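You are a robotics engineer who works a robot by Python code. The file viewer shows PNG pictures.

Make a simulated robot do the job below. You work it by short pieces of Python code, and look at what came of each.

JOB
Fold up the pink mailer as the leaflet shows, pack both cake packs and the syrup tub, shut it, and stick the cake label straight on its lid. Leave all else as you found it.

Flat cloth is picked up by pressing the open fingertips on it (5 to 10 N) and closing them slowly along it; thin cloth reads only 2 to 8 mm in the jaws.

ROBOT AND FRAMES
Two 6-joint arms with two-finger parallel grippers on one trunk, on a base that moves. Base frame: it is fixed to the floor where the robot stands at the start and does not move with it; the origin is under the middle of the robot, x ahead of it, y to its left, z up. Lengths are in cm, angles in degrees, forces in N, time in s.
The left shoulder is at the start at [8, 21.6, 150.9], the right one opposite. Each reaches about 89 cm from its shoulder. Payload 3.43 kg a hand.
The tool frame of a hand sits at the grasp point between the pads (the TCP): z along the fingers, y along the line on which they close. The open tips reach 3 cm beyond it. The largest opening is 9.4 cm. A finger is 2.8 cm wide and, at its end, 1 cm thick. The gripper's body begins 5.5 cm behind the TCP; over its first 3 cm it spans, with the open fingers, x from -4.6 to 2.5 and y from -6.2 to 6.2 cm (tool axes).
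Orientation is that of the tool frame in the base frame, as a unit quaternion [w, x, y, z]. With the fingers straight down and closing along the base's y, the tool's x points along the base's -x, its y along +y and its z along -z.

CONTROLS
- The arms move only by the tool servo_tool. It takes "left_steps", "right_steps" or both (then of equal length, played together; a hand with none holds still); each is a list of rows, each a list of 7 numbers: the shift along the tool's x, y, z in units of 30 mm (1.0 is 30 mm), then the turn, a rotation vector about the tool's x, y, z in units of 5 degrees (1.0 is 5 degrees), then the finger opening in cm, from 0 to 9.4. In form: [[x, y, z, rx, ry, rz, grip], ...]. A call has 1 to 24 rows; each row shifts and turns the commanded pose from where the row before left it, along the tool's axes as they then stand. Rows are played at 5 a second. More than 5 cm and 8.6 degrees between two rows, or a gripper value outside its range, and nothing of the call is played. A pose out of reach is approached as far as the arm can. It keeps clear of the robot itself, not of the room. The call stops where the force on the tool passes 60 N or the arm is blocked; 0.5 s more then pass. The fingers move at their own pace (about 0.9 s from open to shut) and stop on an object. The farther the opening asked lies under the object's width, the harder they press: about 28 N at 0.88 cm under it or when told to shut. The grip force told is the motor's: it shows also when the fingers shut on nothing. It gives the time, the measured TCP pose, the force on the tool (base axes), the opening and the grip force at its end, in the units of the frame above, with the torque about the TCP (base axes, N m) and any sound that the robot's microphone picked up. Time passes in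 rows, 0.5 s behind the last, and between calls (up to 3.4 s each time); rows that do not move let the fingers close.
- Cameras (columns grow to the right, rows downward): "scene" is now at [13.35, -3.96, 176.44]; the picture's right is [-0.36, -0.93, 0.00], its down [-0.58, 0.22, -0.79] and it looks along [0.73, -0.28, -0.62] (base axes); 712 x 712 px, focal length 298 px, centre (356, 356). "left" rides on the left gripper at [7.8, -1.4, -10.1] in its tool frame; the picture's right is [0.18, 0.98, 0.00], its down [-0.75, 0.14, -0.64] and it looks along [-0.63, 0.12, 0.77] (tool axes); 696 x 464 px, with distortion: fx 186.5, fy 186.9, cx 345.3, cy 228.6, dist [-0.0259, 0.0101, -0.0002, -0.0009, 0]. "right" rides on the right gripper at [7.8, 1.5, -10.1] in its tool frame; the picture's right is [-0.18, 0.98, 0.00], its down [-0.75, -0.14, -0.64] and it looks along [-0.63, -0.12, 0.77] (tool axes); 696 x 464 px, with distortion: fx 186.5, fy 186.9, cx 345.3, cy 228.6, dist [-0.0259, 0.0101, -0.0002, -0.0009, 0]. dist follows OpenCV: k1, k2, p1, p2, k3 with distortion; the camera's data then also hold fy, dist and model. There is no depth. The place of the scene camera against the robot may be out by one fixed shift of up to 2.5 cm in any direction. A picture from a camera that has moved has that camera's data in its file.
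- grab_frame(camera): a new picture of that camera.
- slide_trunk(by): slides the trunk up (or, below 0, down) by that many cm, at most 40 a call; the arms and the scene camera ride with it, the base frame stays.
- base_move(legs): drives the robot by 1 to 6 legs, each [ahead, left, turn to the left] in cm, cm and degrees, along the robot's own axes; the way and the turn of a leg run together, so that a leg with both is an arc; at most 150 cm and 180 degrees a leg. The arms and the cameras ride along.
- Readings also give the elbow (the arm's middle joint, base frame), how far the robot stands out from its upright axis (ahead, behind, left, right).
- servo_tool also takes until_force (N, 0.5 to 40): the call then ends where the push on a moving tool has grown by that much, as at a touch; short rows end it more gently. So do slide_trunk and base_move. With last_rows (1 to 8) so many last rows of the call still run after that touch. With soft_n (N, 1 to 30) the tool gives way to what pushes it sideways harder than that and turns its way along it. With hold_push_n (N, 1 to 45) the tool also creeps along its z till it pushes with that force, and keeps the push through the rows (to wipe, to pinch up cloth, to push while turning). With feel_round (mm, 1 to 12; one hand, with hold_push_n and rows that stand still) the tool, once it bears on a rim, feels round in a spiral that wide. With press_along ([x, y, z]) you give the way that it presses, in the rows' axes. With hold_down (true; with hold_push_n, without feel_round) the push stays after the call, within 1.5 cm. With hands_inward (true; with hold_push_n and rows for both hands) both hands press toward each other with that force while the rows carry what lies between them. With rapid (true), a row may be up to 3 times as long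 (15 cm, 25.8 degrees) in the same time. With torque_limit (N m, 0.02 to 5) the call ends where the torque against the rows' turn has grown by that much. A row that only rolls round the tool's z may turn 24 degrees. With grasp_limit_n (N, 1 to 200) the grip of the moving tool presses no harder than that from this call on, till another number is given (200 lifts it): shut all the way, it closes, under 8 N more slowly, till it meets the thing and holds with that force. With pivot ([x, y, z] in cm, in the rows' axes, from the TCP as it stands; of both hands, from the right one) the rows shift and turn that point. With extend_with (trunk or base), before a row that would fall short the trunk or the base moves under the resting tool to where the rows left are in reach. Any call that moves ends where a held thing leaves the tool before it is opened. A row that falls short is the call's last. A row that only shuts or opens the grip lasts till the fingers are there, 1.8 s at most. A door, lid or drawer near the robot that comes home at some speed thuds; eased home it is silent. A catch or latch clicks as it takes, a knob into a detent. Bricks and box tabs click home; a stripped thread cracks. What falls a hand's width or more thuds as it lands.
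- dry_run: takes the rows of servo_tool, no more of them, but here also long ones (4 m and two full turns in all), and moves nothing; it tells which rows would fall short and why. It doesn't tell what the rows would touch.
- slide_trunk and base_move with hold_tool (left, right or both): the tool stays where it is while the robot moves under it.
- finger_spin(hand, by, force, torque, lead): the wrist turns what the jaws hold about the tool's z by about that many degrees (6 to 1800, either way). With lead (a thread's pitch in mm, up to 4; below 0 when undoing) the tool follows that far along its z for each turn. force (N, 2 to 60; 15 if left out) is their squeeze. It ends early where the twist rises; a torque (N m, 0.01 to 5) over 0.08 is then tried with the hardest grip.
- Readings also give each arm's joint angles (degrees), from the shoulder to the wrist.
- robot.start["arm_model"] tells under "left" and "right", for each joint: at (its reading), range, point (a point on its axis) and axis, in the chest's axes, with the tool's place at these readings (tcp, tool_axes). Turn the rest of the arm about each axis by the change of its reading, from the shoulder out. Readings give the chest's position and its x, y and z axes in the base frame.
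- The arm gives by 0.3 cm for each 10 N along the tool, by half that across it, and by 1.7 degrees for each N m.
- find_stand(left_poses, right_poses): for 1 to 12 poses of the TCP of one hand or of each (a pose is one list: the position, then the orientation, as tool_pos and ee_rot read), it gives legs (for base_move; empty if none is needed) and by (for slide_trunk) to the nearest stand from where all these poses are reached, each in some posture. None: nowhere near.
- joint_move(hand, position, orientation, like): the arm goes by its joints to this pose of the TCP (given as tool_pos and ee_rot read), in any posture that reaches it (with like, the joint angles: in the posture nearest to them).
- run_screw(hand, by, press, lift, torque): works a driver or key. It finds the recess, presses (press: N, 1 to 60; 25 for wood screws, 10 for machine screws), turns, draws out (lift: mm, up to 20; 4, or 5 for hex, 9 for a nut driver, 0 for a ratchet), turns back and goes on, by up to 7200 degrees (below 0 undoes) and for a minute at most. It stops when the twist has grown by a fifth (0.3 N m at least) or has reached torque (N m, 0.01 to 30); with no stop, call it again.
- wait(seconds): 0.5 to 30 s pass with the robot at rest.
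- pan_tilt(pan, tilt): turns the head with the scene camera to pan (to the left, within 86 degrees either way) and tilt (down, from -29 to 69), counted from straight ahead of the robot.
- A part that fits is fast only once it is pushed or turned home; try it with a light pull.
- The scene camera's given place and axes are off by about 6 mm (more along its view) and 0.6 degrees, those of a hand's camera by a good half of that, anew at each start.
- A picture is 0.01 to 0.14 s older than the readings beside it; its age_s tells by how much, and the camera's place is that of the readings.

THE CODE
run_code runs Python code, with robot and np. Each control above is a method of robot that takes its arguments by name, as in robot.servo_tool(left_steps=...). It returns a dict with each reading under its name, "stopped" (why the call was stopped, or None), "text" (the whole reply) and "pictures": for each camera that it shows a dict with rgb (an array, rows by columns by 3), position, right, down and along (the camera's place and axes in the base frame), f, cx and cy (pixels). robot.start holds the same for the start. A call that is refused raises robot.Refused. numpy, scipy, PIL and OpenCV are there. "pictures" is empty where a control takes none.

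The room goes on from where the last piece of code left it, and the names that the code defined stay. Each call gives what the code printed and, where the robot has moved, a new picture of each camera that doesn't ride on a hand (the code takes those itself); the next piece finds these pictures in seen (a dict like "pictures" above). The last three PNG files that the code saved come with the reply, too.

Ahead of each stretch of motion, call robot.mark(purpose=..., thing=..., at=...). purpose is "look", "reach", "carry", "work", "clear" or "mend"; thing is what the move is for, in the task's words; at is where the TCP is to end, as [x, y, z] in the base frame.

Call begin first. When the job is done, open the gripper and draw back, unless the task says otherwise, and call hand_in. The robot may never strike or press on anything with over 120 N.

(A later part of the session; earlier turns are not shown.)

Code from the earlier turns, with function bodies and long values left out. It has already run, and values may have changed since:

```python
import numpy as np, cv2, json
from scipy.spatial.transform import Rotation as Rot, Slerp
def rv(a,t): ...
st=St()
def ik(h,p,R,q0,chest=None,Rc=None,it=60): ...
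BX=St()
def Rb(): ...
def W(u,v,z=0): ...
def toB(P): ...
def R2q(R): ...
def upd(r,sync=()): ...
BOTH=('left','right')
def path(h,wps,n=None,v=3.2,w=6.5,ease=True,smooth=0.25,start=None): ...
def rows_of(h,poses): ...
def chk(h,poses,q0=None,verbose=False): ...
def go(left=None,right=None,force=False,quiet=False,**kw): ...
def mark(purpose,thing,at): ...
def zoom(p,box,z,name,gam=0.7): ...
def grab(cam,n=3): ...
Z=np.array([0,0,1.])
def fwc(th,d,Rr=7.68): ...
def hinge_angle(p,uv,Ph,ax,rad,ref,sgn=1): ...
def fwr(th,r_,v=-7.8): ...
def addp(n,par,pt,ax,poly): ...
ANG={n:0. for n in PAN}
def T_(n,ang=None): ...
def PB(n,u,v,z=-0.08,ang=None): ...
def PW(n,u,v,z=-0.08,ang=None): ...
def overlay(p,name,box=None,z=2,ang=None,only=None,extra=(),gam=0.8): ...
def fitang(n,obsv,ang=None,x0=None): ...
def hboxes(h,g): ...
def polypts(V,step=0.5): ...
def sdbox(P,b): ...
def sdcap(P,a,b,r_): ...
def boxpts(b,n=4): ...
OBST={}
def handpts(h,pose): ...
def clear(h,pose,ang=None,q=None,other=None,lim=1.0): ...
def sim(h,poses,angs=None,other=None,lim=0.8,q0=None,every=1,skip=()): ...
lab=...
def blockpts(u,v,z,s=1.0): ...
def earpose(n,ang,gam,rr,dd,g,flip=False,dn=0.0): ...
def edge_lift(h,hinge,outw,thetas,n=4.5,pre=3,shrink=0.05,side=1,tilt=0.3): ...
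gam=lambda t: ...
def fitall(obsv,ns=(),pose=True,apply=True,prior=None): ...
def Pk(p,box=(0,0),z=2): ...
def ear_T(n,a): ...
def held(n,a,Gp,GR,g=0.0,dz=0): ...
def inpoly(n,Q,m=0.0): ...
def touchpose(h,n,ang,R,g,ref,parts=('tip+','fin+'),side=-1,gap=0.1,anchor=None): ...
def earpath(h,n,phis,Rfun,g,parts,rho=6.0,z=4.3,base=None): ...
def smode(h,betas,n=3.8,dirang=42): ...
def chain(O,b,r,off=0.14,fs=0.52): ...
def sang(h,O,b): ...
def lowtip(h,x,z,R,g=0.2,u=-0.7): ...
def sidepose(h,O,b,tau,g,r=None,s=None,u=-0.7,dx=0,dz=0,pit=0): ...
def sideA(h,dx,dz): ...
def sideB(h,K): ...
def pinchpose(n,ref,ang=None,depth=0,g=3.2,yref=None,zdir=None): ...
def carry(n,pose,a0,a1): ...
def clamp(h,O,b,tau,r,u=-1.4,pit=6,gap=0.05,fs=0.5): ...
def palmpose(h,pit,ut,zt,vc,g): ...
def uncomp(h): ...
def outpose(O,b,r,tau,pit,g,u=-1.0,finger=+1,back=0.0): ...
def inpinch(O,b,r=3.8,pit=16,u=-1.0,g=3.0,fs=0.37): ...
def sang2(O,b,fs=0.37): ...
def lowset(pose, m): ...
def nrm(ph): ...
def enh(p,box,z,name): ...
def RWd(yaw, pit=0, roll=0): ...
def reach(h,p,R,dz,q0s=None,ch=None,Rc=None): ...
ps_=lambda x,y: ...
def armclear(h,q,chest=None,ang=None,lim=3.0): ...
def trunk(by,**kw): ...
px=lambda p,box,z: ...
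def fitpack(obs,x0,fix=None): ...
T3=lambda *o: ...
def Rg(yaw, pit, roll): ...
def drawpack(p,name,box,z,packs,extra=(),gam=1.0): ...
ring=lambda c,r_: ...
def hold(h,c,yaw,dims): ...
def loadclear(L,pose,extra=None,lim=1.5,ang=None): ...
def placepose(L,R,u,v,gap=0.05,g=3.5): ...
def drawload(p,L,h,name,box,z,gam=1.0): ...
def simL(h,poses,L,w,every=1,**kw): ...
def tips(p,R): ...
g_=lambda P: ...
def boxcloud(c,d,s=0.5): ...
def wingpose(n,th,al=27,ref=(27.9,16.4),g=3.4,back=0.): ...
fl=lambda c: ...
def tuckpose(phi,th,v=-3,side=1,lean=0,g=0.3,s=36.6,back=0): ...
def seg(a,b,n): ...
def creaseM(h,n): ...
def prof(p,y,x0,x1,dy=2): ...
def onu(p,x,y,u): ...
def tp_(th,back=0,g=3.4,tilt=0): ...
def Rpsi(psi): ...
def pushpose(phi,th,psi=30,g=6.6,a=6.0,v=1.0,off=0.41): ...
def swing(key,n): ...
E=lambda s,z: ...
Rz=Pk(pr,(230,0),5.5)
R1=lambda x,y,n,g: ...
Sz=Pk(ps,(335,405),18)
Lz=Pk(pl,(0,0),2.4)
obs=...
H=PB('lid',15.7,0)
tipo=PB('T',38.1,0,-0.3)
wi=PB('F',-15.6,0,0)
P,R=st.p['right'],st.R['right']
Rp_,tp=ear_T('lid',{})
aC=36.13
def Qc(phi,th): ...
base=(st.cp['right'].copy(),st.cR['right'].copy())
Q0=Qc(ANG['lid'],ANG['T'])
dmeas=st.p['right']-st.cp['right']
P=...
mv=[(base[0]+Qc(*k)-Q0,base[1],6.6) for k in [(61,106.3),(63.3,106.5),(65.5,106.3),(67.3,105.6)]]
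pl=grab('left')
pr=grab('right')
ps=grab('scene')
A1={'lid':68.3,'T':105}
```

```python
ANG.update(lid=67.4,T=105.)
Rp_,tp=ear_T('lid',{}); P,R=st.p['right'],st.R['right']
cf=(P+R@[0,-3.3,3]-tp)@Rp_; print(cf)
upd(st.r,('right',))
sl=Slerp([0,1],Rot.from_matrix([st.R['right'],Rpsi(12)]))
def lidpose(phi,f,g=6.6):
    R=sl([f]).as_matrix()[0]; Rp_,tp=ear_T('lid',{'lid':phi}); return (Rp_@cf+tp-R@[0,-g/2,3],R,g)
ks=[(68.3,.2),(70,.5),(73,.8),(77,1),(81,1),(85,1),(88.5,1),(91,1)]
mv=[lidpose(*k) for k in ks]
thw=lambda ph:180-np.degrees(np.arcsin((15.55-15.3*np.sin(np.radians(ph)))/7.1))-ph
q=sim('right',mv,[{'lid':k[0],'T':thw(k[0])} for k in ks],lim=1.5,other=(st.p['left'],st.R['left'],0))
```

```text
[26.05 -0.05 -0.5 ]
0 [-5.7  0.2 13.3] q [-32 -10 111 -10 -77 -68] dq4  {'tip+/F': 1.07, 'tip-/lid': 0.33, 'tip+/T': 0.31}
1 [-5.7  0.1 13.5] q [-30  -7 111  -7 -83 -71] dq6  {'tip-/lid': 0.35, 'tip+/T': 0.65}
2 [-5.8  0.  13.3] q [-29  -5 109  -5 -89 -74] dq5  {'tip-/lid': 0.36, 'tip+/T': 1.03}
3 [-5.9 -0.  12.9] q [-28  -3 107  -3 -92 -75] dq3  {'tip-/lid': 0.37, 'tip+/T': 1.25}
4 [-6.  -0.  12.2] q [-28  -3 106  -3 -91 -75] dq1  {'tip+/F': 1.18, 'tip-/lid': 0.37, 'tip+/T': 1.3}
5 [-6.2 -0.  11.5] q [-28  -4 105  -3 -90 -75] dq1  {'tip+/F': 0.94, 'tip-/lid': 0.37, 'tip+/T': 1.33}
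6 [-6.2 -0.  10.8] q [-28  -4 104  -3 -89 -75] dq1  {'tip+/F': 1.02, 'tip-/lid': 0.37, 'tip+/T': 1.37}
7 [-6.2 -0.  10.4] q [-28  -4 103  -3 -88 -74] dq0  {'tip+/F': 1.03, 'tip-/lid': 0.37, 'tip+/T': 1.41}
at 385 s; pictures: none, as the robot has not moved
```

```python
mark('work','lid of the mailer',mv[-1][0])
r=go(right=mv,until_force=11)
pl=grab('left'); pr=grab('right'); ps=grab('scene')
A1={'lid':90.5,'T':88}
overlay(pr,'b.png',(100,0,600,330),2.4,ang=A1,only=['lid','F','SR'],gam=0.7); zoom(ps,(330,375,450,460),10,'c.png',0.8)
overlay(pl,'a.png',(100,0,500,300),3,ang=A1,only=['lid','OL'],gam=0.7)
```

```text
t 386.9 stopped: None
  left B [ 9.83 11.02  5.89] err [0. 0. 0.] dR 0.0 F [-0.1  0.1 -0.2] M [0.01 0.02 0.03] w 0.0 gf 9.9 q [  4.  26.   0.  41.  53. -79. -20.]
  right B [-6.18 -0.11 10.12] err [ 0.07 -0.06 -0.28] dR 0.4 F [0.04 1.   2.  ] M [-0.01 -0.08 -0.01] w 6.59 gf 0.2 q [-28.  -4.   0. 103.  -3. -87. -74.]
  > right joints allow a turn about the tool's z of: [240.0, -90.0]
  > stops so far: 1, the hardest at 110 N
at 387 s; pictures: scene, b.png, c.png, a.png
```

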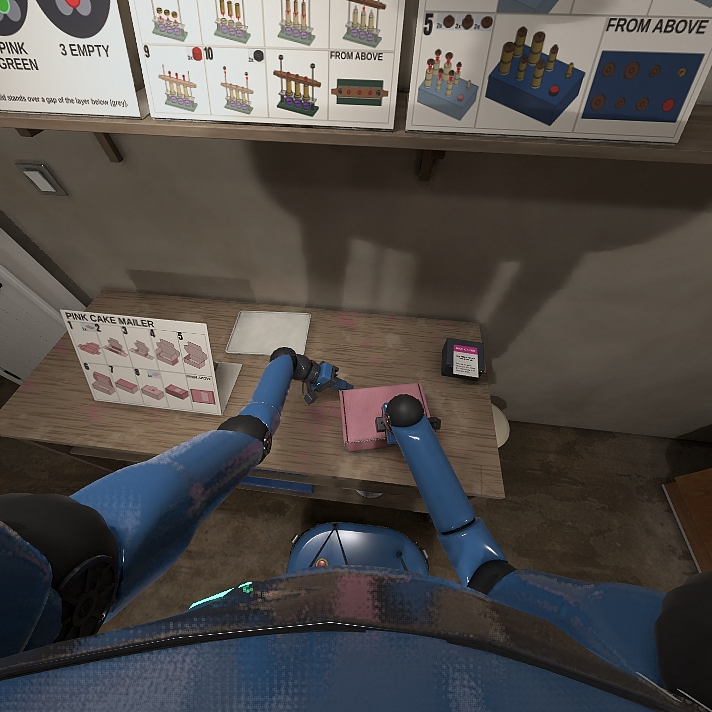

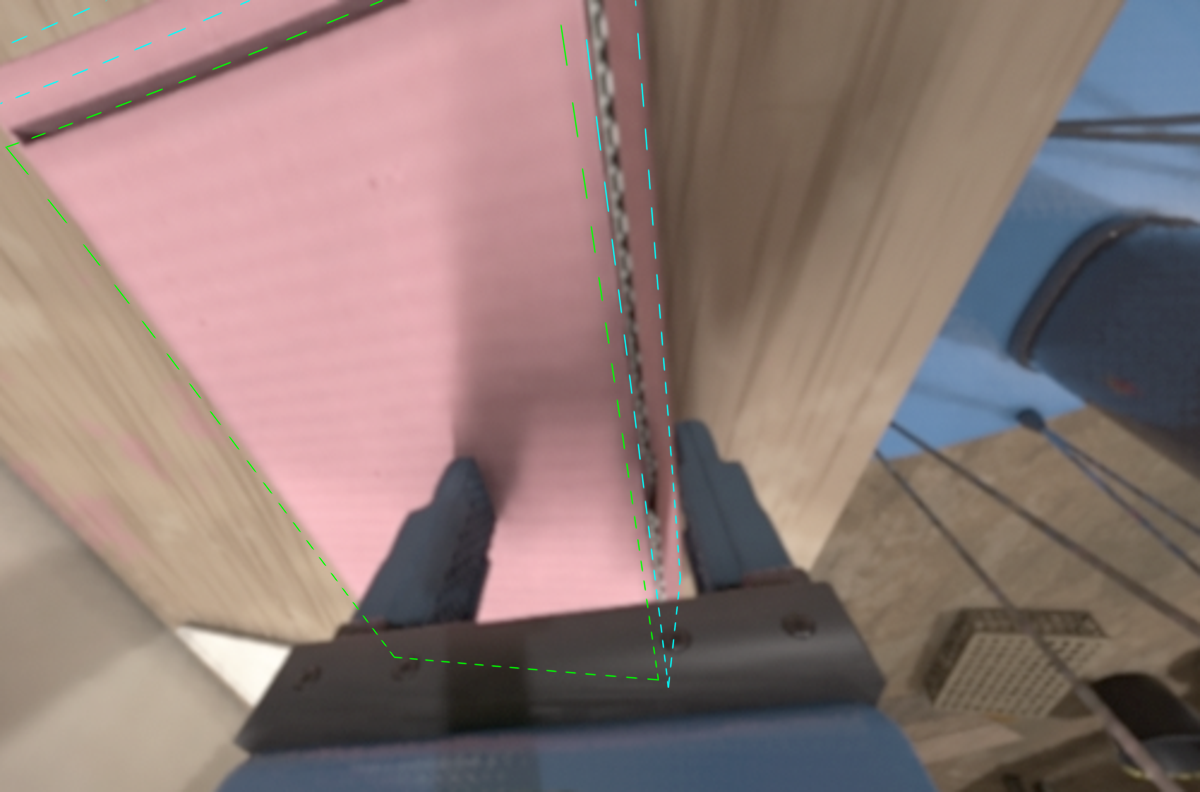

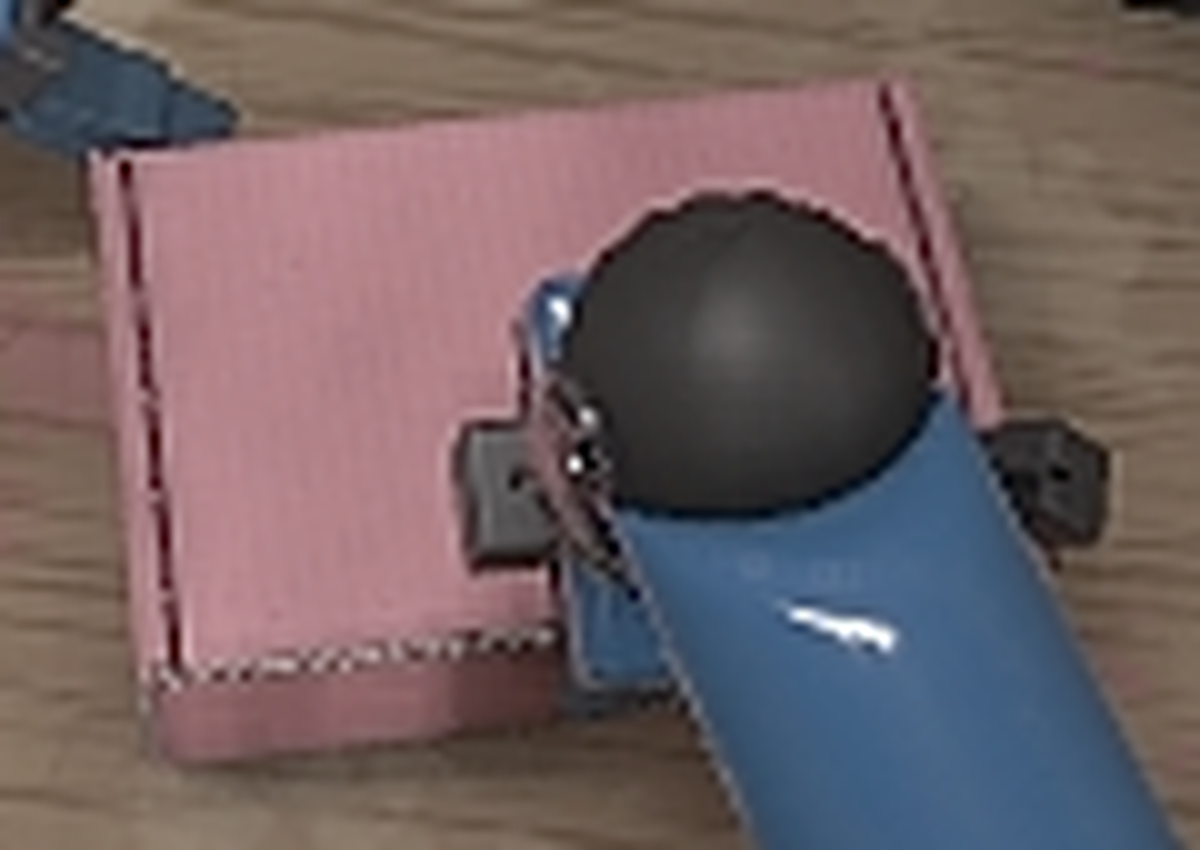

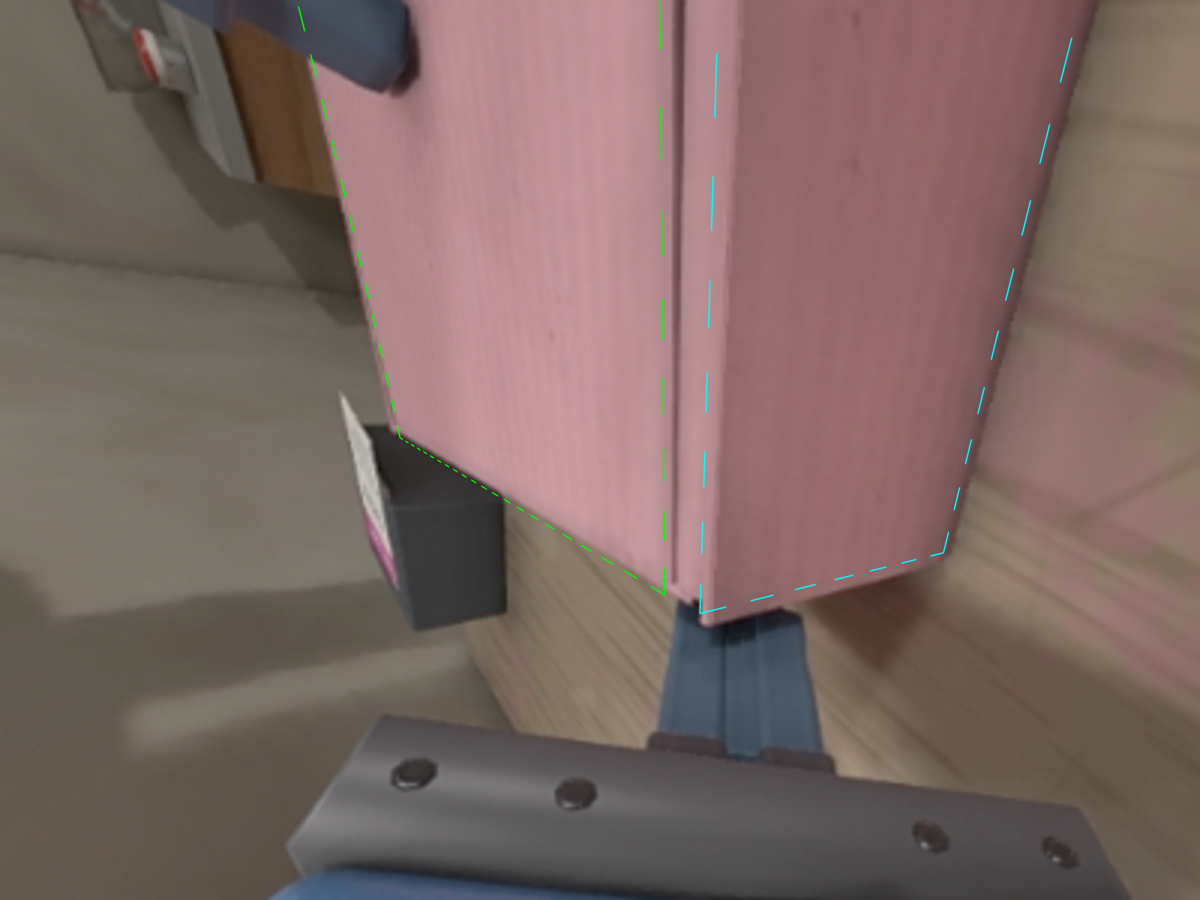

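```python
ANG.update(lid=90.3,T=88.)
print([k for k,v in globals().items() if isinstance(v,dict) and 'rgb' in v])
import os,glob
print(sorted(glob.glob('*.png'))[:60])
ps=grab('scene',8); zoom(ps,(140,360,225,420),14,'a.png',0.8); zoom(ps,(430,325,500,390),14,'b.png',0.8)
zoom(pl,(200,110,290,220),10,'c.png',0.7)
```

```text
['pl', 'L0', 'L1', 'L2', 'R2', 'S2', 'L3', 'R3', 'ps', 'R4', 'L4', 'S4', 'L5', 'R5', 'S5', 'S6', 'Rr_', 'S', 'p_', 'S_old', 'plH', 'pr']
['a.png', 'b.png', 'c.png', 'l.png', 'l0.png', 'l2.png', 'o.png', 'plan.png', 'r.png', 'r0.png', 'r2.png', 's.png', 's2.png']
at 387 s; pictures: a.png, b.png, c.png
```

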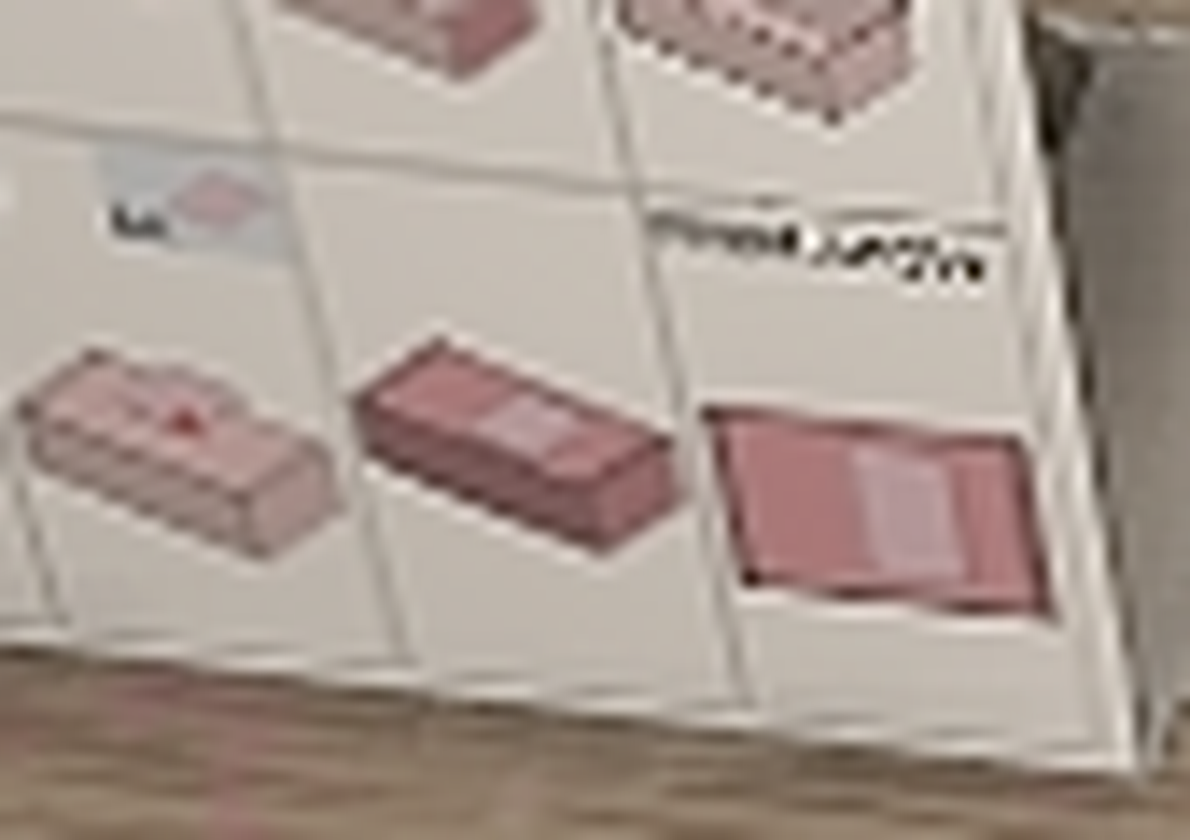

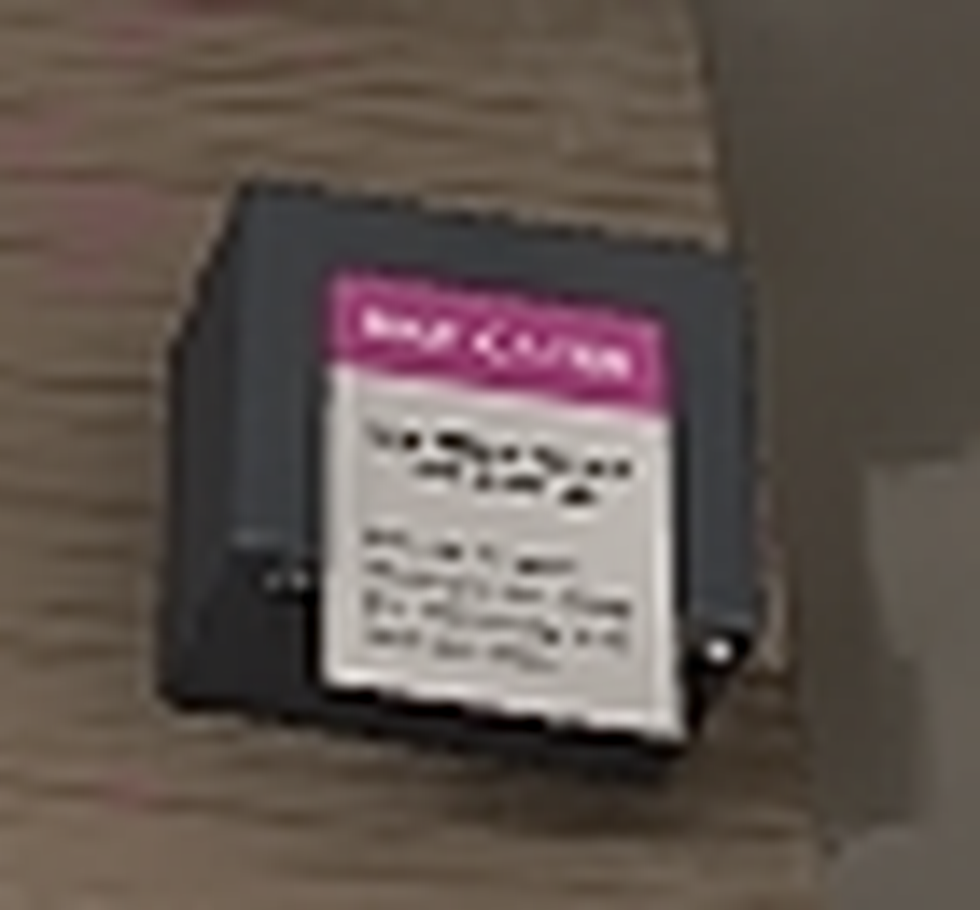

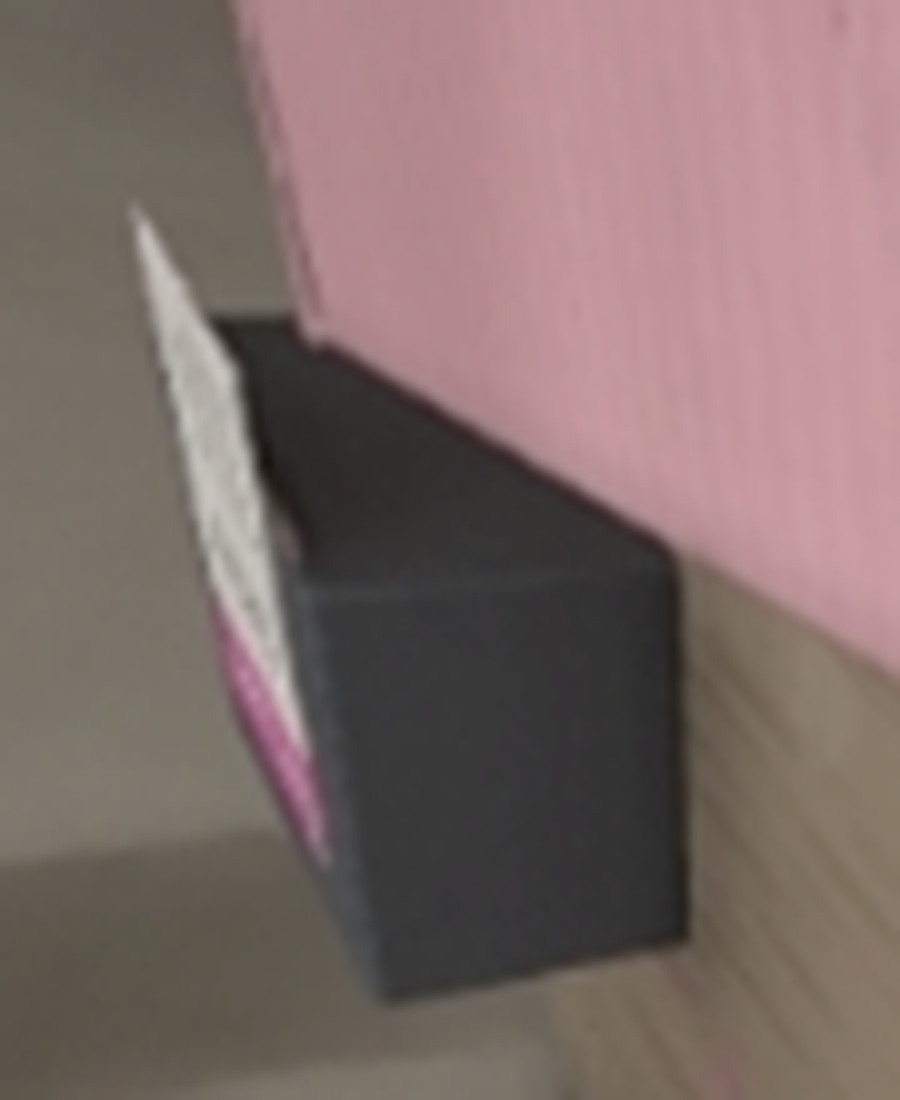

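```python
fL_=px(pl,(200,110),10); fS=px(ps,(430,325),14)
C={}
for nm,a,b in (('NR',(133,205),(684,738)),('NL',(240,378),(326,683)),('FL',(326,868),(330,272)),('FR',(230,703),(662,322)),('HL',(308,765),(329,366)),('HR',(215,595),(668,414)),('dNL',(307,592),(232,543)),('dFL',(385,1000),(245,183)),('dNLb',(680,565),(160,700))):
    C[nm],e=T3(fL_(*a),fS(*b)); print(nm,C[nm],e)
print(np.linalg.norm(C['NL']-C['NR']),np.linalg.norm(C['NL']-C['FL']),np.linalg.norm(C['NR']-C['FR']))
d=(C['FL']+C['FR']-C['NL']-C['NR'])/2; print(np.degrees(np.arctan2(d[1],d[0])),np.degrees(np.arcsin(d[2]/np.linalg.norm(d))))
print(BX.O,BX.A,lab)
```

```text
NR [ 60.73 -48.88  92.52] [0.1, 0.1]
NL [ 62.81 -41.45  92.41] [0.09, 0.09]
FL [ 73.65 -44.45  92.62] [0.05, 0.05]
FR [ 71.78 -51.76  92.75] [0.29, 0.29]
HL [ 71.03 -43.72  92.57] [0.04, 0.04]
HR [ 69.17 -51.17  92.59] [0.15, 0.15]
dNL [ 66.54 -40.33  92.34] [0.01, 0.01]
dFL [ 76.6  -43.29  92.28] [0.0, 0.0]
dNLb [ 66.67 -40.46  85.16] [0.06, 0.06]
7.714645396473769 11.255957907388227 11.426112316349423
-15.040304535277658 1.1193915856232637
[ 52.26 -18.69  85.2 ] 2.0159211916446442 [(array([ 60.89, -49.16,  92.15]), [0.18, 0.13, 0.16]), (array([ 62.81, -41.58,  92.37]), [0.12, 0.19, 0.21]), (array([ 73.41, -44.23,  92.83]), [0.1, 0.11, 0.01]), (array([ 70.41, -52.02,  92.74]), [1.13, 0.4, 0.93])]
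at 387 s; pictures: none, as the robot has not moved
```

```python
LN=np.array([61.77,-45.17,92.45]); LY=-15.0
def labR(yaw,pitch):   # label frame: x along its length (to the header), y left, z up; pitch>0: header end down
    return rv([0,0,1],yaw)@rv([0,1,0],pitch)
def handOnLabel(Pn,RL,side=-1,dy=0,ov=1.6,yoff=0,g=0.):
    z=RL@rv([0,0,1],dy)@[1,0,0]; x=RL@rv([0,0,1],dy)@[0,side,0]; R=np.c_[x,np.cross(z,x),z]
    return (Pn+RL@[ov,yoff,0]-3*z,R,g)
LID=8.0
def lidN(pitch,gap=0.,vc=-2.2):
    RL=labR(BX.A,pitch); far=W(5.65,vc,LID+gap); return far-RL@[11.3,0,0],RL
for dz in (0,-12,-24,-32):
  for side in (-1,1):
    for dy in (0,25):
        out=[]; q=np.array([0,-5,0,110,30,-30,side*80.]); ch=st.chest+Z*dz
        for P in (handOnLabel(LN,labR(LY,12),side,dy),handOnLabel(LN,labR(LY,0),side,dy),handOnLabel(LN+Z*4,labR(LY,8),side,dy),handOnLabel(*lidN(12,2),side,dy),handOnLabel(*lidN(12),side,dy)):
            q,e,er,pts=ik('right',P[0],P[1],q,chest=ch,it=150); out.append(str(np.delete(q,2).round().astype(int))+('!' if e>.15 or er>.6 else ''))
        print(dz,side,dy,out[1],out[2],out[4],pts[3].round())
```

```text
0 -1 0 [   6    5   52  164  -25 -172]! [   9    0   69  160  -13 -172]! [ -36  -23   90   69   25 -151] [  0. -34. 116.]
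0 -1 25 [  24   23   20  127  -61 -172]! [  24    8   59  103  -45 -172]! [  -2  -21   89  103  -36 -172]! [  0. -28. 115.]
0 1 0 [  9  10  40 164 -40 -85]! [  8   1  68 164 -13 -75] [ -38  -23   78  164  -33 -130]! [  1. -34. 116.]
0 1 25 [ 24  26  12 129 -63 -61] [  32  124    2   77 -115 -172]! [  14  124    2   72  -54 -172]! [ 36. -40. 174.]
-12 -1 0 [  9  -3  82 -19  12 -72] [   8   -5   97   20  -11 -110] [-36 -29 117 -66 -25 -21] [ -3. -35. 105.]
-12 -1 25 [  24    4   75  102  -45 -172]! [  24    2   89   79  -45 -168] [  -2  -28  115   75  -36 -164] [ -3. -27. 105.]
-12 1 0 [  9  -3  82 -19  12 108] [  9  -5  97  20 -11  70] [-36 -29 117 -66 -25 159] [ -3. -35. 105.]
-12 1 25 [ 24   4  74 102 -46 -17] [ 24   2  89  79 -45  12] [ -2 -28 115  75 -36  16] [ -3. -27. 105.]
-24 -1 0 [   9   -5  106   19  -11 -109] [  8  -3 117   7 -32 -96] [-36 -29 138 -38 -39 -53] [ -3. -35.  93.]
-24 -1 25 [  24    1   99   80  -45 -165] [  24    3  109   61  -53 -141] [  -2  -27  136   52  -46 -134] [ -3. -27.  93.]
-24 1 0 [  9  -5 106  19 -11  71] [  9  -3 117   7 -32  84] [-36 -29 138 -38 -39 127] [ -3. -35.  93.]
-24 1 25 [ 24   1  99  80 -45  15] [ 24   3 109  61 -53  39] [ -2 -27 136  52 -46  46] [ -3. -27.  93.]
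-32 -1 0 [  9  -3 118   9 -26 -98] [  8   3 126   5 -47 -94] [-36 -22 147 -29 -54 -67]! [  1. -34.  84.]
-32 -1 25 [  24    4  111   67  -49 -147] [  24    8  118   53  -60 -127] [  -2  -21  147   42  -59 -118]! [  1. -28.  83.]
-32 1 0 [  9  -3 118   9 -26  82] [  9   3 126   5 -47  86] [-36 -22 147 -29 -54 113]! [  1. -34.  84.]
-32 1 25 [ 24   4 111  67 -49  33] [ 24   8 118  53 -60  53] [ -2 -21 147  42 -59  62]! [  1. -28.  83.]
at 387 s; pictures: none, as the robot has not moved
```

```python
def scan(h,P,q0,dzs=(0,-8,-16,-25)):
    q=q0.copy(); o=[]
    for dz in dzs:
        q,e,er,pts=ik(h,P[0],P[1],q,chest=st.chest+Z*dz,it=120); o.append(str(np.delete(q,2).round().astype(int))+('!' if e>.15 or er>.6 else ''))
    return ' '.join(o)+str(armclear(h,q,st.chest+Z*dzs[-1],lim=5)[0])
for u,v,z,pit,roll in ((3,14,14,20,30),(3,14,14,20,38),(4,16,13,30,35),(3,12,15,15,40)):
    P=(W(u,v,z),Rg(-90+BX.A,pit,roll),0.); print(u,v,z,pit,roll,scan('left',P,np.array([-10,5,0,100,20,-80,-60.])),fl(clear('left',P,None,None,None,3)))
for roll in (15,20,25,30):
  for u in (4,-4):
    P=(W(u,-2.2,8)-3*Rg(-90+BX.A,0,roll)[:,2],Rg(-90+BX.A,0,roll),0.); print('press',roll,u,scan('left',P,np.array([-30,5,0,100,0,-80,-50.]),(-10,-17,-25)))
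G=handOnLabel(LN,labR(LY,0),-1,8)
for pch,b,up in ((35,7,5),(25,7,4),(45,7,6)):
    R=handOnLabel(LN,labR(LY,pch),-1,8)[1]; P=(G[0]-G[1][:,2]*b+Z*up,R,3.); print('R',pch,scan('right',P,np.array([10,0,0,90,0,-50,-85.])))
print(scan('right',G,np.array([10,0,0,110,30,-20,-110.]),(-25,-27)), scan('right',(G[0]-G[1][:,2]*5,G[1],0),np.array([10,0,0,110,30,-20,-110.]),(-25,-27)))
```

```text
3 14 14 20 30 [-12 -10 110   7 -65 -72] [-12  -8 122   7 -80 -70] [-12  -2 132   7 -95 -68] [ -12   10  139    7 -114  -66]{} {}
3 14 14 20 38 [-14 -13 110   4 -55 -72] [-14 -11 123   3 -69 -71] [-14  -6 133   3 -85 -70] [ -14    5  142    3 -105  -69]{} {}
4 16 13 30 35 [ -2 -12 106  26 -56 -93] [ -2 -11 119  23 -70 -86] [ -2  -6 130  21 -84 -80] [  -2    4  139   22 -102  -73]{} {}
3 12 15 15 40 [-22 -11 110  -9 -57 -60] [-22  -9 123  -8 -72 -62] [-22  -3 133  -8 -88 -64] [ -22    8  141   -8 -107  -67]{} {}
press 15 4 [ -36   21   90  -11 -101  -45] [ -36   24   98  -12 -112  -47] [ -36   31  103  -14 -115  -50]!{}
press 15 -4 [ -44   13  101  -13 -106  -38] [ -44   18  109  -14 -115  -41]! [ -45   26  115  -17 -115  -45]!{}
press 20 4 [-38  18  93 -15 -98 -44] [ -38   22  100  -16 -109  -47] [ -38   29  106  -18 -115  -51]!{}
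press 20 -4 [ -47   11  103  -17 -103  -37] [ -47   16  110  -19 -114  -41] [ -47   24  116  -22 -115  -46]!{}
press 25 4 [-40  16  94 -20 -94 -42] [ -40   20  102  -20 -105  -46] [ -40   27  108  -22 -115  -51]!{}
press 25 -4 [ -49   10  104  -22 -100  -35] [ -49   14  111  -23 -111  -40] [ -49   21  118  -26 -115  -46]!{}
press 30 4 [-42  14  96 -24 -91 -40] [ -42   18  104  -24 -102  -45] [ -42   24  110  -26 -113  -51]{}
press 30 -4 [-51   8 104 -27 -97 -33] [ -51   12  112  -28 -108  -39] [ -51   19  119  -31 -115  -46]!{}
R 35 [  17   -9   96   30  -38 -122] [  17   -9  111   23  -51 -113] [  17   -6  123   20  -65 -106] [  17    1  133   18  -82 -100]{}
R 25 [  18  -10   90   52  -25 -145] [  18  -12  106   35  -36 -125] [  18  -11  120   27  -49 -114] [  18   -5  132   22  -65 -106]{}
R 45 [  16   -6  100   20  -53 -111] [  16   -5  113   17  -66 -105] [  16    0  124   16  -81 -101] [ 16   9 132  16 -98 -96]{}
[  14   -4  107   55  -21 -143] [  14   -4  110   48  -24 -136]{'table': 0.7} [  17  -12  114   60  -24 -148] [  17  -11  117   54  -26 -141]{'table': 1.6}
at 387 s; pictures: none, as the robot has not moved
```

```python
upd(st.r,BOTH)
DY=3
G=handOnLabel(LN,labR(LY,0),-1,DY)
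Wt=(G[0]-G[1][:,2]*7+Z*5,handOnLabel(LN,labR(LY,32),-1,DY)[1],3.0)
up=lambda P,d:(P[0]+Z*d,P[1],P[2])
seq=[(st.cp['right']+Z*8,st.cR['right'],3.),up(Wt,0),up(Wt,24),up((G[0]-G[1][:,2]*4.5,G[1],3.),24),up(G,24),up(handOnLabel(LN+[-2,0.5,1],labR(LY,3),-1,DY),24),
     up(handOnLabel(*lidN(18,5),-1,DY),12),up(handOnLabel(*lidN(12,0),-1,DY),12),up((handOnLabel(*lidN(12,0),-1,DY)[0]-Rb()@[5,0,0],handOnLabel(*lidN(12,0),-1,DY)[1],0),12)]
d=robot.dry_run(right_steps=rows_of('right',seq)); print(d['text'][-900:])
q=st.q['right']
for a,b in zip([(st.cp['right'],st.cR['right'],3.)]+seq,seq):
    for P in path('right',[b],start=a,ease=False): q,e,er,pts=ik('right',P[0],P[1],q)
    print(np.delete(q,2).round(),round(e,2),round(er,2),((pts[3]-st.chest)@st.Rc).round(),((pts[5]-st.chest)@st.Rc).round())
```

```text
every row is in reach
[ -28.   -2.  115.   -3. -101.  -75.] 0.0 0.0 [ 10. -20. -36.] [ 37.  -6. -27.]
[  12.  -10.   96.   19.  -30. -111.] 0.0 0.0 [  5. -21. -36.] [ 36. -28. -42.]
[ 12.  -2. 134.  10. -74. -97.] 0.0 0.0 [ 10. -22. -36.] [ 36. -28. -18.]
[  12.  -12.  113.   45.  -15. -134.] 0.0 0.0 [  4. -21. -36.] [ 35. -27. -34.]
[  11.   -5.  106.   40.  -14. -129.] 0.0 0.0 [  8. -22. -36.] [ 40. -28. -34.]
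[  11.   -8.  113.   28.  -20. -117.] 0.0 0.0 [  7. -21. -36.] [ 38. -27. -32.]
[-31. -29. 132. -27. -34. -62.] 0.0 0.0 [ -4. -29. -33.] [ 23. -13. -30.]
[-32. -30. 117. -60. -19. -28.] 0.0 0.0 [ -5. -29. -33.] [ 22. -13. -38.]
[-40. -37. 121. -76. -25.  -9.] 0.0 0.0 [ -7. -34. -31.] [ 17. -14. -38.]
at 387 s; pictures: scene
```

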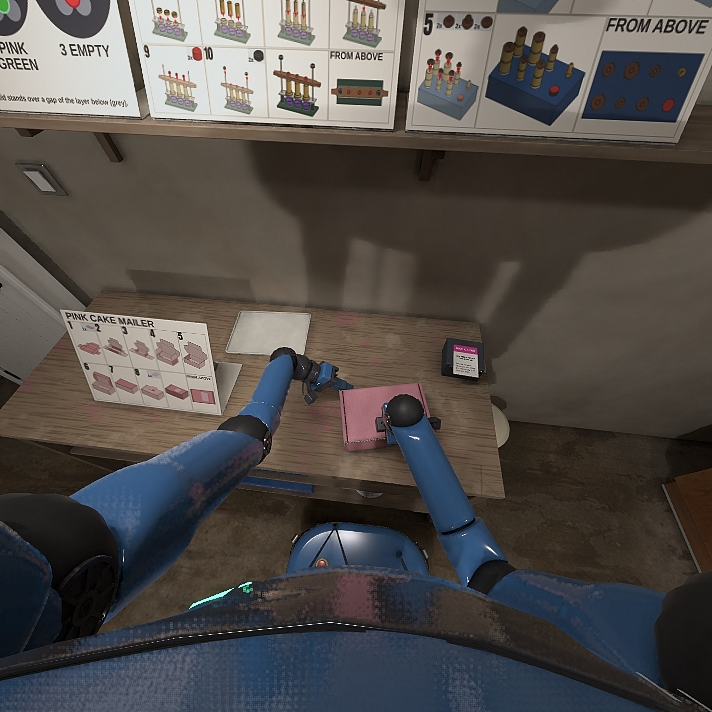

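```python
mark('clear','lid of the mailer',st.cp['right']+Z*2)
r=go(right=path('right',[(st.cp['right']+Z*2.0,None,None)],n=3))
pl=grab('left'); pr=grab('right'); ps=grab('scene')
overlay(pl,'a.png',(100,0,500,300),3,only=['lid','OL'],gam=0.7); overlay(pr,'b.png',(100,0,600,330),2.4,only=['lid','F','SR'],gam=0.7)
```

```text
t 387.8 stopped: None
  left B [ 9.83 11.01  5.89] err [-0.   -0.01  0.  ] dR 0.0 F [ 0.4  -0.01 -1.2 ] M [ 0.    0.01 -0.01] w 0.0 gf 10.4 q [  4.  26.   0.  41.  53. -79. -20.]
  right B [-6.2   0.02 12.14] err [-0.02  0.13  0.02] dR 0.3 F [-0.8   0.13  0.4 ] M [-0.   -0.01  0.  ] w 6.54 gf 0.1 q [-28.  -4.   0. 106.  -3. -91. -75.]
  > right joints allow a turn about the tool's z of: [240.0, -90.0]
  > stops so far: 1, the hardest at 110 N
at 388 s; pictures: scene, a.png, b.png
```

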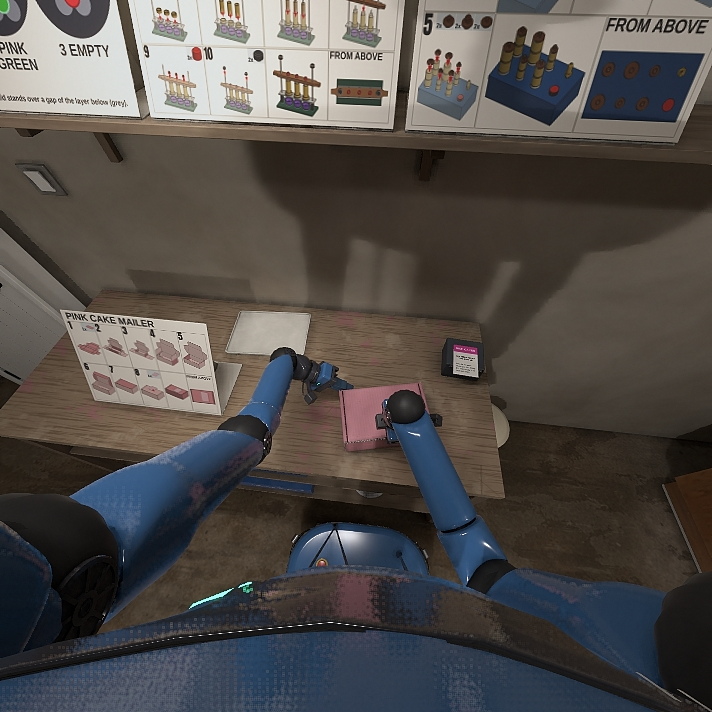

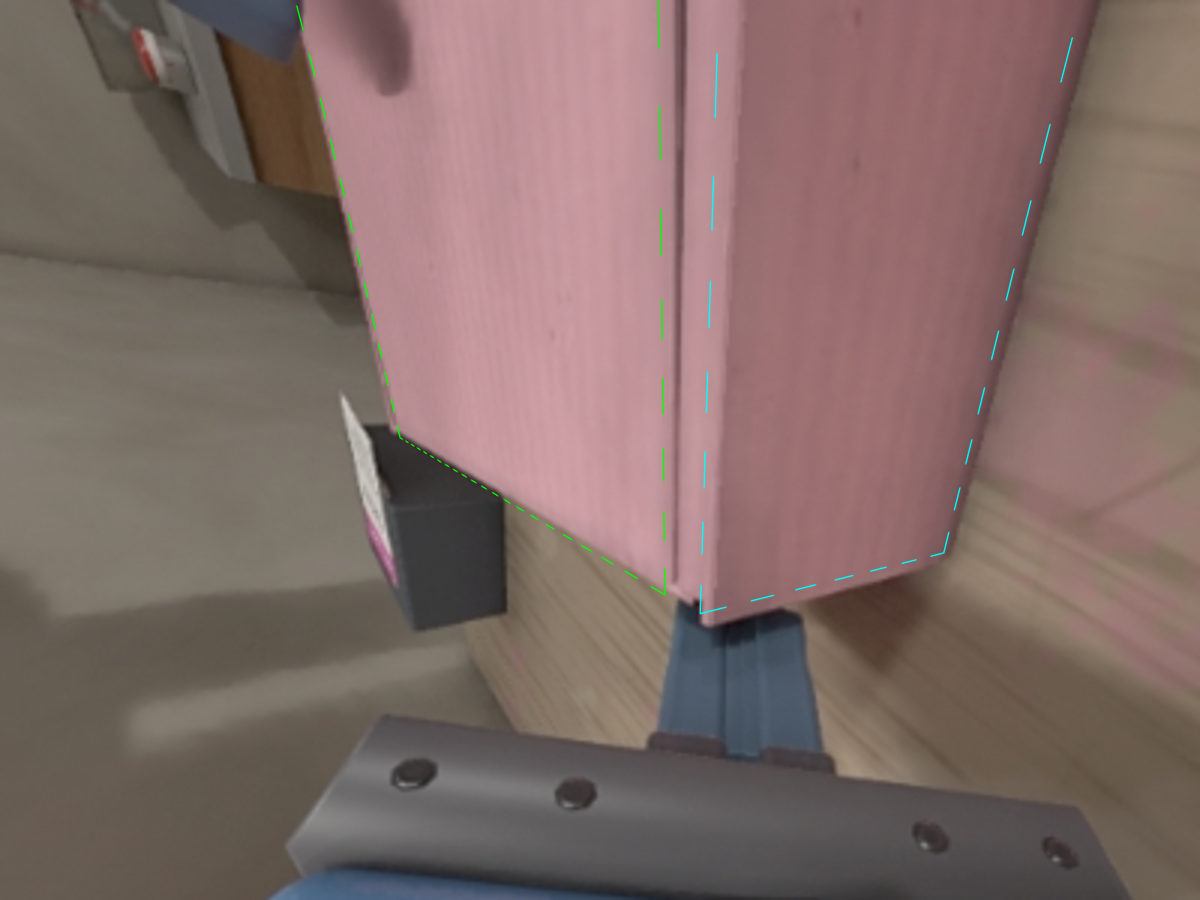

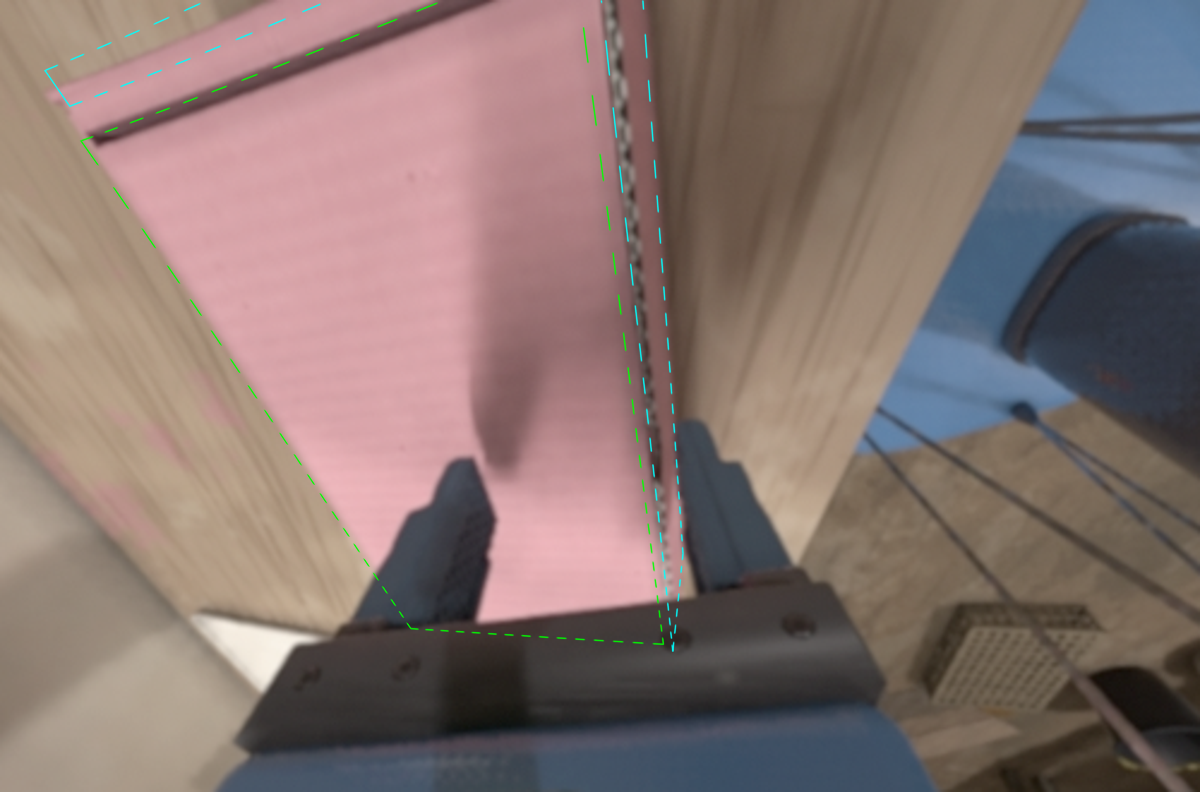

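```python
for k in ('pink','green','tub'): OBST.pop(k,None)
upd(st.r,BOTH)
WL=(W(3,14,14.5),Rg(-90+BX.A,20,36),0.)
pLc,RLc=st.cp['left'],st.cR['left']; pRc,RRc=st.cp['right'],st.cR['right']
mid=lambda A,B,f:Slerp([0,1],Rot.from_matrix([A,B]))([f]).as_matrix()[0]
wL_=[(pLc+Rb()@[0.8,2.5,2.5],mid(RLc,WL[1],0.05),0.),(W(8,16.5,13.5),mid(RLc,WL[1],0.5),0.),WL]
wR_=[(W(-5.5,-4,15.5),mid(RRc,Wt[1],0.2),5.),(W(-2,-15,15),mid(RRc,Wt[1],0.7),3.5),Wt]
n=max(len(path('left',wL_,v=3.6,w=7)),len(path('right',wR_,v=3.6,w=7)))
pL=path('left',wL_,n=n,smooth=0.35); pR=path('right',wR_,n=n,smooth=0.35)
qL=sim('left',pL,None,other=pR,lim=1.5); qR=sim('right',pR,None,other=pL,lim=1.5)
print(scan('left',WL,qL,(0,-12,-24)),scan('right',Wt,qR,(0,-12,-24)))
```

```text
0 [10.  11.6  6.5] q [  5  25  45  52 -81 -20] dq3  {'tip+/B': 0.24, 'fin+/B': 0.6, 'tip-/B': 0.13, 'fin-/B': 0.42, 'tip-/lid': 0.83, 'fin-/lid': 0.43, 'tip+/eBL': 0.65, 'fin+/eBL': 0.64, 'tip-/eBL': 0.67, 'fin-/eBL': 0.61, 'tip+/wL': 1.18, 'fin+/wL': 1.23, 'tip-/wL': 0.83, 'fin-/wL': 0.68, 'tip+/OL': 0.69, 'fin+/OL': 0.68, 'tip-/OL': 0.79, 'fin-/OL': 0.66, 'fin+/SL': 1.38, 'tip-/SL': 1.18, 'fin-/SL': 0.92, 'tip+/IL': 1.01, 'fin+/IL': 1.04, 'tip-/IL': 0.97, 'fin-/IL': 0.92}
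1 [10.4 13.   8. ] q [  6  23  52  49 -84 -20] dq7  {'tip+/B': 0.63, 'fin+/B': 1.48, 'tip-/B': 0.46, 'fin-/B': 1.13, 'tip-/lid': 0.68, 'tip+/eBL': 0.72, 'fin+/eBL': 1.5, 'tip-/eBL': 0.64, 'fin-/eBL': 1.28, 'tip+/wL': 1.22, 'tip-/wL': 0.84, 'tip+/OL': 0.76, 'fin+/OL': 1.31, 'tip-/OL': 0.69, 'fin-/OL': 1.06, 'tip+/SL': 1.38, 'tip-/SL': 0.98, 'fin-/SL': 1.38, 'tip+/IL': 1.08, 'tip-/IL': 0.95}
2 [10.3 13.9  9.1] q [  6  20  60  46 -86 -22] dq7  {'tip+/B': 0.59, 'tip-/B': 0.25, 'tip-/lid': 0.57, 'tip+/eBL': 0.6, 'tip-/eBL': 0.31, 'tip+/wL': 1.44, 'tip-/wL': 0.71, 'tip+/OL': 0.53, 'tip-/OL': 0.37, 'tip+/SL': 1.19, 'tip-/SL': 0.67, 'tip+/IL': 1.15, 'tip-/IL': 0.64}
3 [ 9.9 14.3  9.8] q [  6  18  66  42 -87 -24] dq6  {'tip+/B': 0.88, 'tip-/B': 0.2, 'tip-/lid': 0.96, 'tip+/eBL': 0.88, 'tip-/eBL': 0.37, 'tip-/wL': 1.05, 'tip+/OL': 0.66, 'tip-/OL': 0.06, 'tip+/SL': 1.0, 'tip-/SL': 0.33, 'tip+/IL': 1.43, 'tip-/IL': 0.7}
4 [ 9.5 14.8 10.5] q [  5  15  72  39 -88 -27] dq6  {'tip+/B': 1.35, 'tip-/B': 0.91, 'tip+/eBL': 1.4, 'tip-/eBL': 1.1, 'tip+/OL': 1.13, 'tip-/OL': 0.79, 'tip+/SL': 1.31, 'tip-/SL': 0.82, 'tip-/IL': 1.32}
5 [ 9.2 15.2 11.2] q [  4  13  78  36 -89 -31] dq5  {}
6 [ 8.8 15.6 12. ] q [  4  11  83  33 -89 -34] dq5  {}
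7 [ 8.4 16.  12.7] q [  3   9  88  30 -89 -38] dq4  {}
8 [ 8.  16.3 13.3] q [  2   7  92  27 -88 -42] dq4  {}
9 [ 7.4 16.2 13.6] q [  1   4  96  24 -86 -46] dq3  {}
10 [ 6.8 15.9 13.7] q [ -1   2  99  21 -83 -50] dq3  {}
11 [ 6.2 15.6 13.9] q [ -3   0 102  18 -80 -54] dq3  {}
12 [ 5.5 15.3 14. ] q [ -5  -3 105  15 -76 -58] dq3  {}
13 [ 4.9 15.  14.1] q [ -7  -5 107  13 -72 -61] dq3  {}
14 [ 4.3 14.6 14.2] q [-10  -8 108  10 -68 -65] dq4  {}
15 [ 3.6 14.3 14.4] q [-12 -10 110   7 -63 -68] dq4  {}
16 [ 3.2 14.1 14.5] q [-13 -12 111   5 -59 -71] dq3  {}
17 [ 3.  14.  14.5] q [-14 -12 111   5 -58 -72] dq1  {}
0 [-6.1 -0.3 12.4] q [-27  -4 107  -3 -91 -75] dq1  {'tip+/F': 1.34, 'tip+/lid': 1.48, 'tip+/T': 1.48}
1 [-6.  -1.3 13.2] q [-26  -5 109  -4 -90 -75] dq2  {}
2 [-5.7 -2.7 14.2] q [-25  -7 112  -5 -88 -76] dq2  {}
3 [-5.4 -4.1 14.8] q [-23  -8 114  -5 -85 -77] dq2  {}
4 [-5.  -5.6 15.2] q [-20  -9 115  -5 -82 -78] dq3  {}
5 [-4.5 -7.1 15.3] q [-18 -11 115  -6 -78 -79] dq4  {}
6 [-4.  -8.7 15.3] q [-16 -12 115  -6 -73 -80] dq4  {}
7 [ -3.5 -10.3  15.2] q [-13 -13 115  -5 -68 -82] dq4  {}
8 [ -3.  -11.9  15.1] q [-10 -13 114  -5 -63 -83] dq5  {}
9 [ -2.5 -13.5  15. ] q [ -7 -14 113  -4 -58 -85] dq5  {}
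10 [ -2.  -15.1  14.8] q [ -5 -14 111  -2 -52 -86] dq5  {}
11 [ -1.6 -16.7  14.4] q [ -2 -14 109   0 -49 -89] dq3  {}
12 [ -1.2 -18.4  14.1] q [  1 -14 107   2 -45 -92] dq3  {}
13 [ -0.8 -20.   13.6] q [  4 -13 105   5 -41 -96] dq3  {}
14 [ -0.4 -21.6  13.2] q [   7  -13  102    9  -37 -100] dq4  {}
15 [  0.  -23.2  12.7] q [  10  -12  100   13  -33 -105] dq4  {}
16 [  0.3 -24.4  12.4] q [  12  -11   97   17  -31 -109] dq4  {}
17 [  0.4 -24.8  12.2] q [  12  -10   96   19  -30 -110] dq1  {}
[-14 -12 111   5 -58 -72] [-14  -8 129   4 -81 -70] [ -14    6  141    4 -106  -68]{} [  12  -10   96   19  -30 -110] [  12  -10  118   12  -51 -102] [ 12  -2 134  10 -74 -97]{}
at 388 s; pictures: none, as the robot has not moved
```

```python
wL_=[(pLc+Rb()@[0.7,4.5,4.5],RLc,0.),(W(7.5,16.5,14),mid(RLc,WL[1],0.45),0.),WL]
n=max(len(path('left',wL_,v=3.6,w=7.2)),len(path('right',wR_,v=3.6,w=7)))
pL=path('left',wL_,n=n,smooth=0.25); pR=path('right',wR_,n=n,smooth=0.35)
for i,P in enumerate(pL[:7]):
    c=clear('left',P,None,None,None,3); print(i,toB(P[0]).round(1),min(c.values()) if c else '-',min(c,key=c.get) if c else '')
print(n,chk('left',pL)[0],chk('right',pR)[0])
```

```text
0 [ 9.9 11.6  6.5] 0.02 tip-/B
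1 [10.2 13.5  8.4] 0.28 tip-/B
2 [10.3 15.2 10.2] 1.14 tip-/OL
3 [10.  15.7 11. ] 1.94 tip-/OL
4 [ 9.5 15.8 11.6] 2.33 tip-/OL
5 [ 9.1 16.  12.1] 2.74 tip-/OL
6 [ 8.7 16.1 12.6] - 
19 [] []
at 388 s; pictures: none, as the robot has not moved
```

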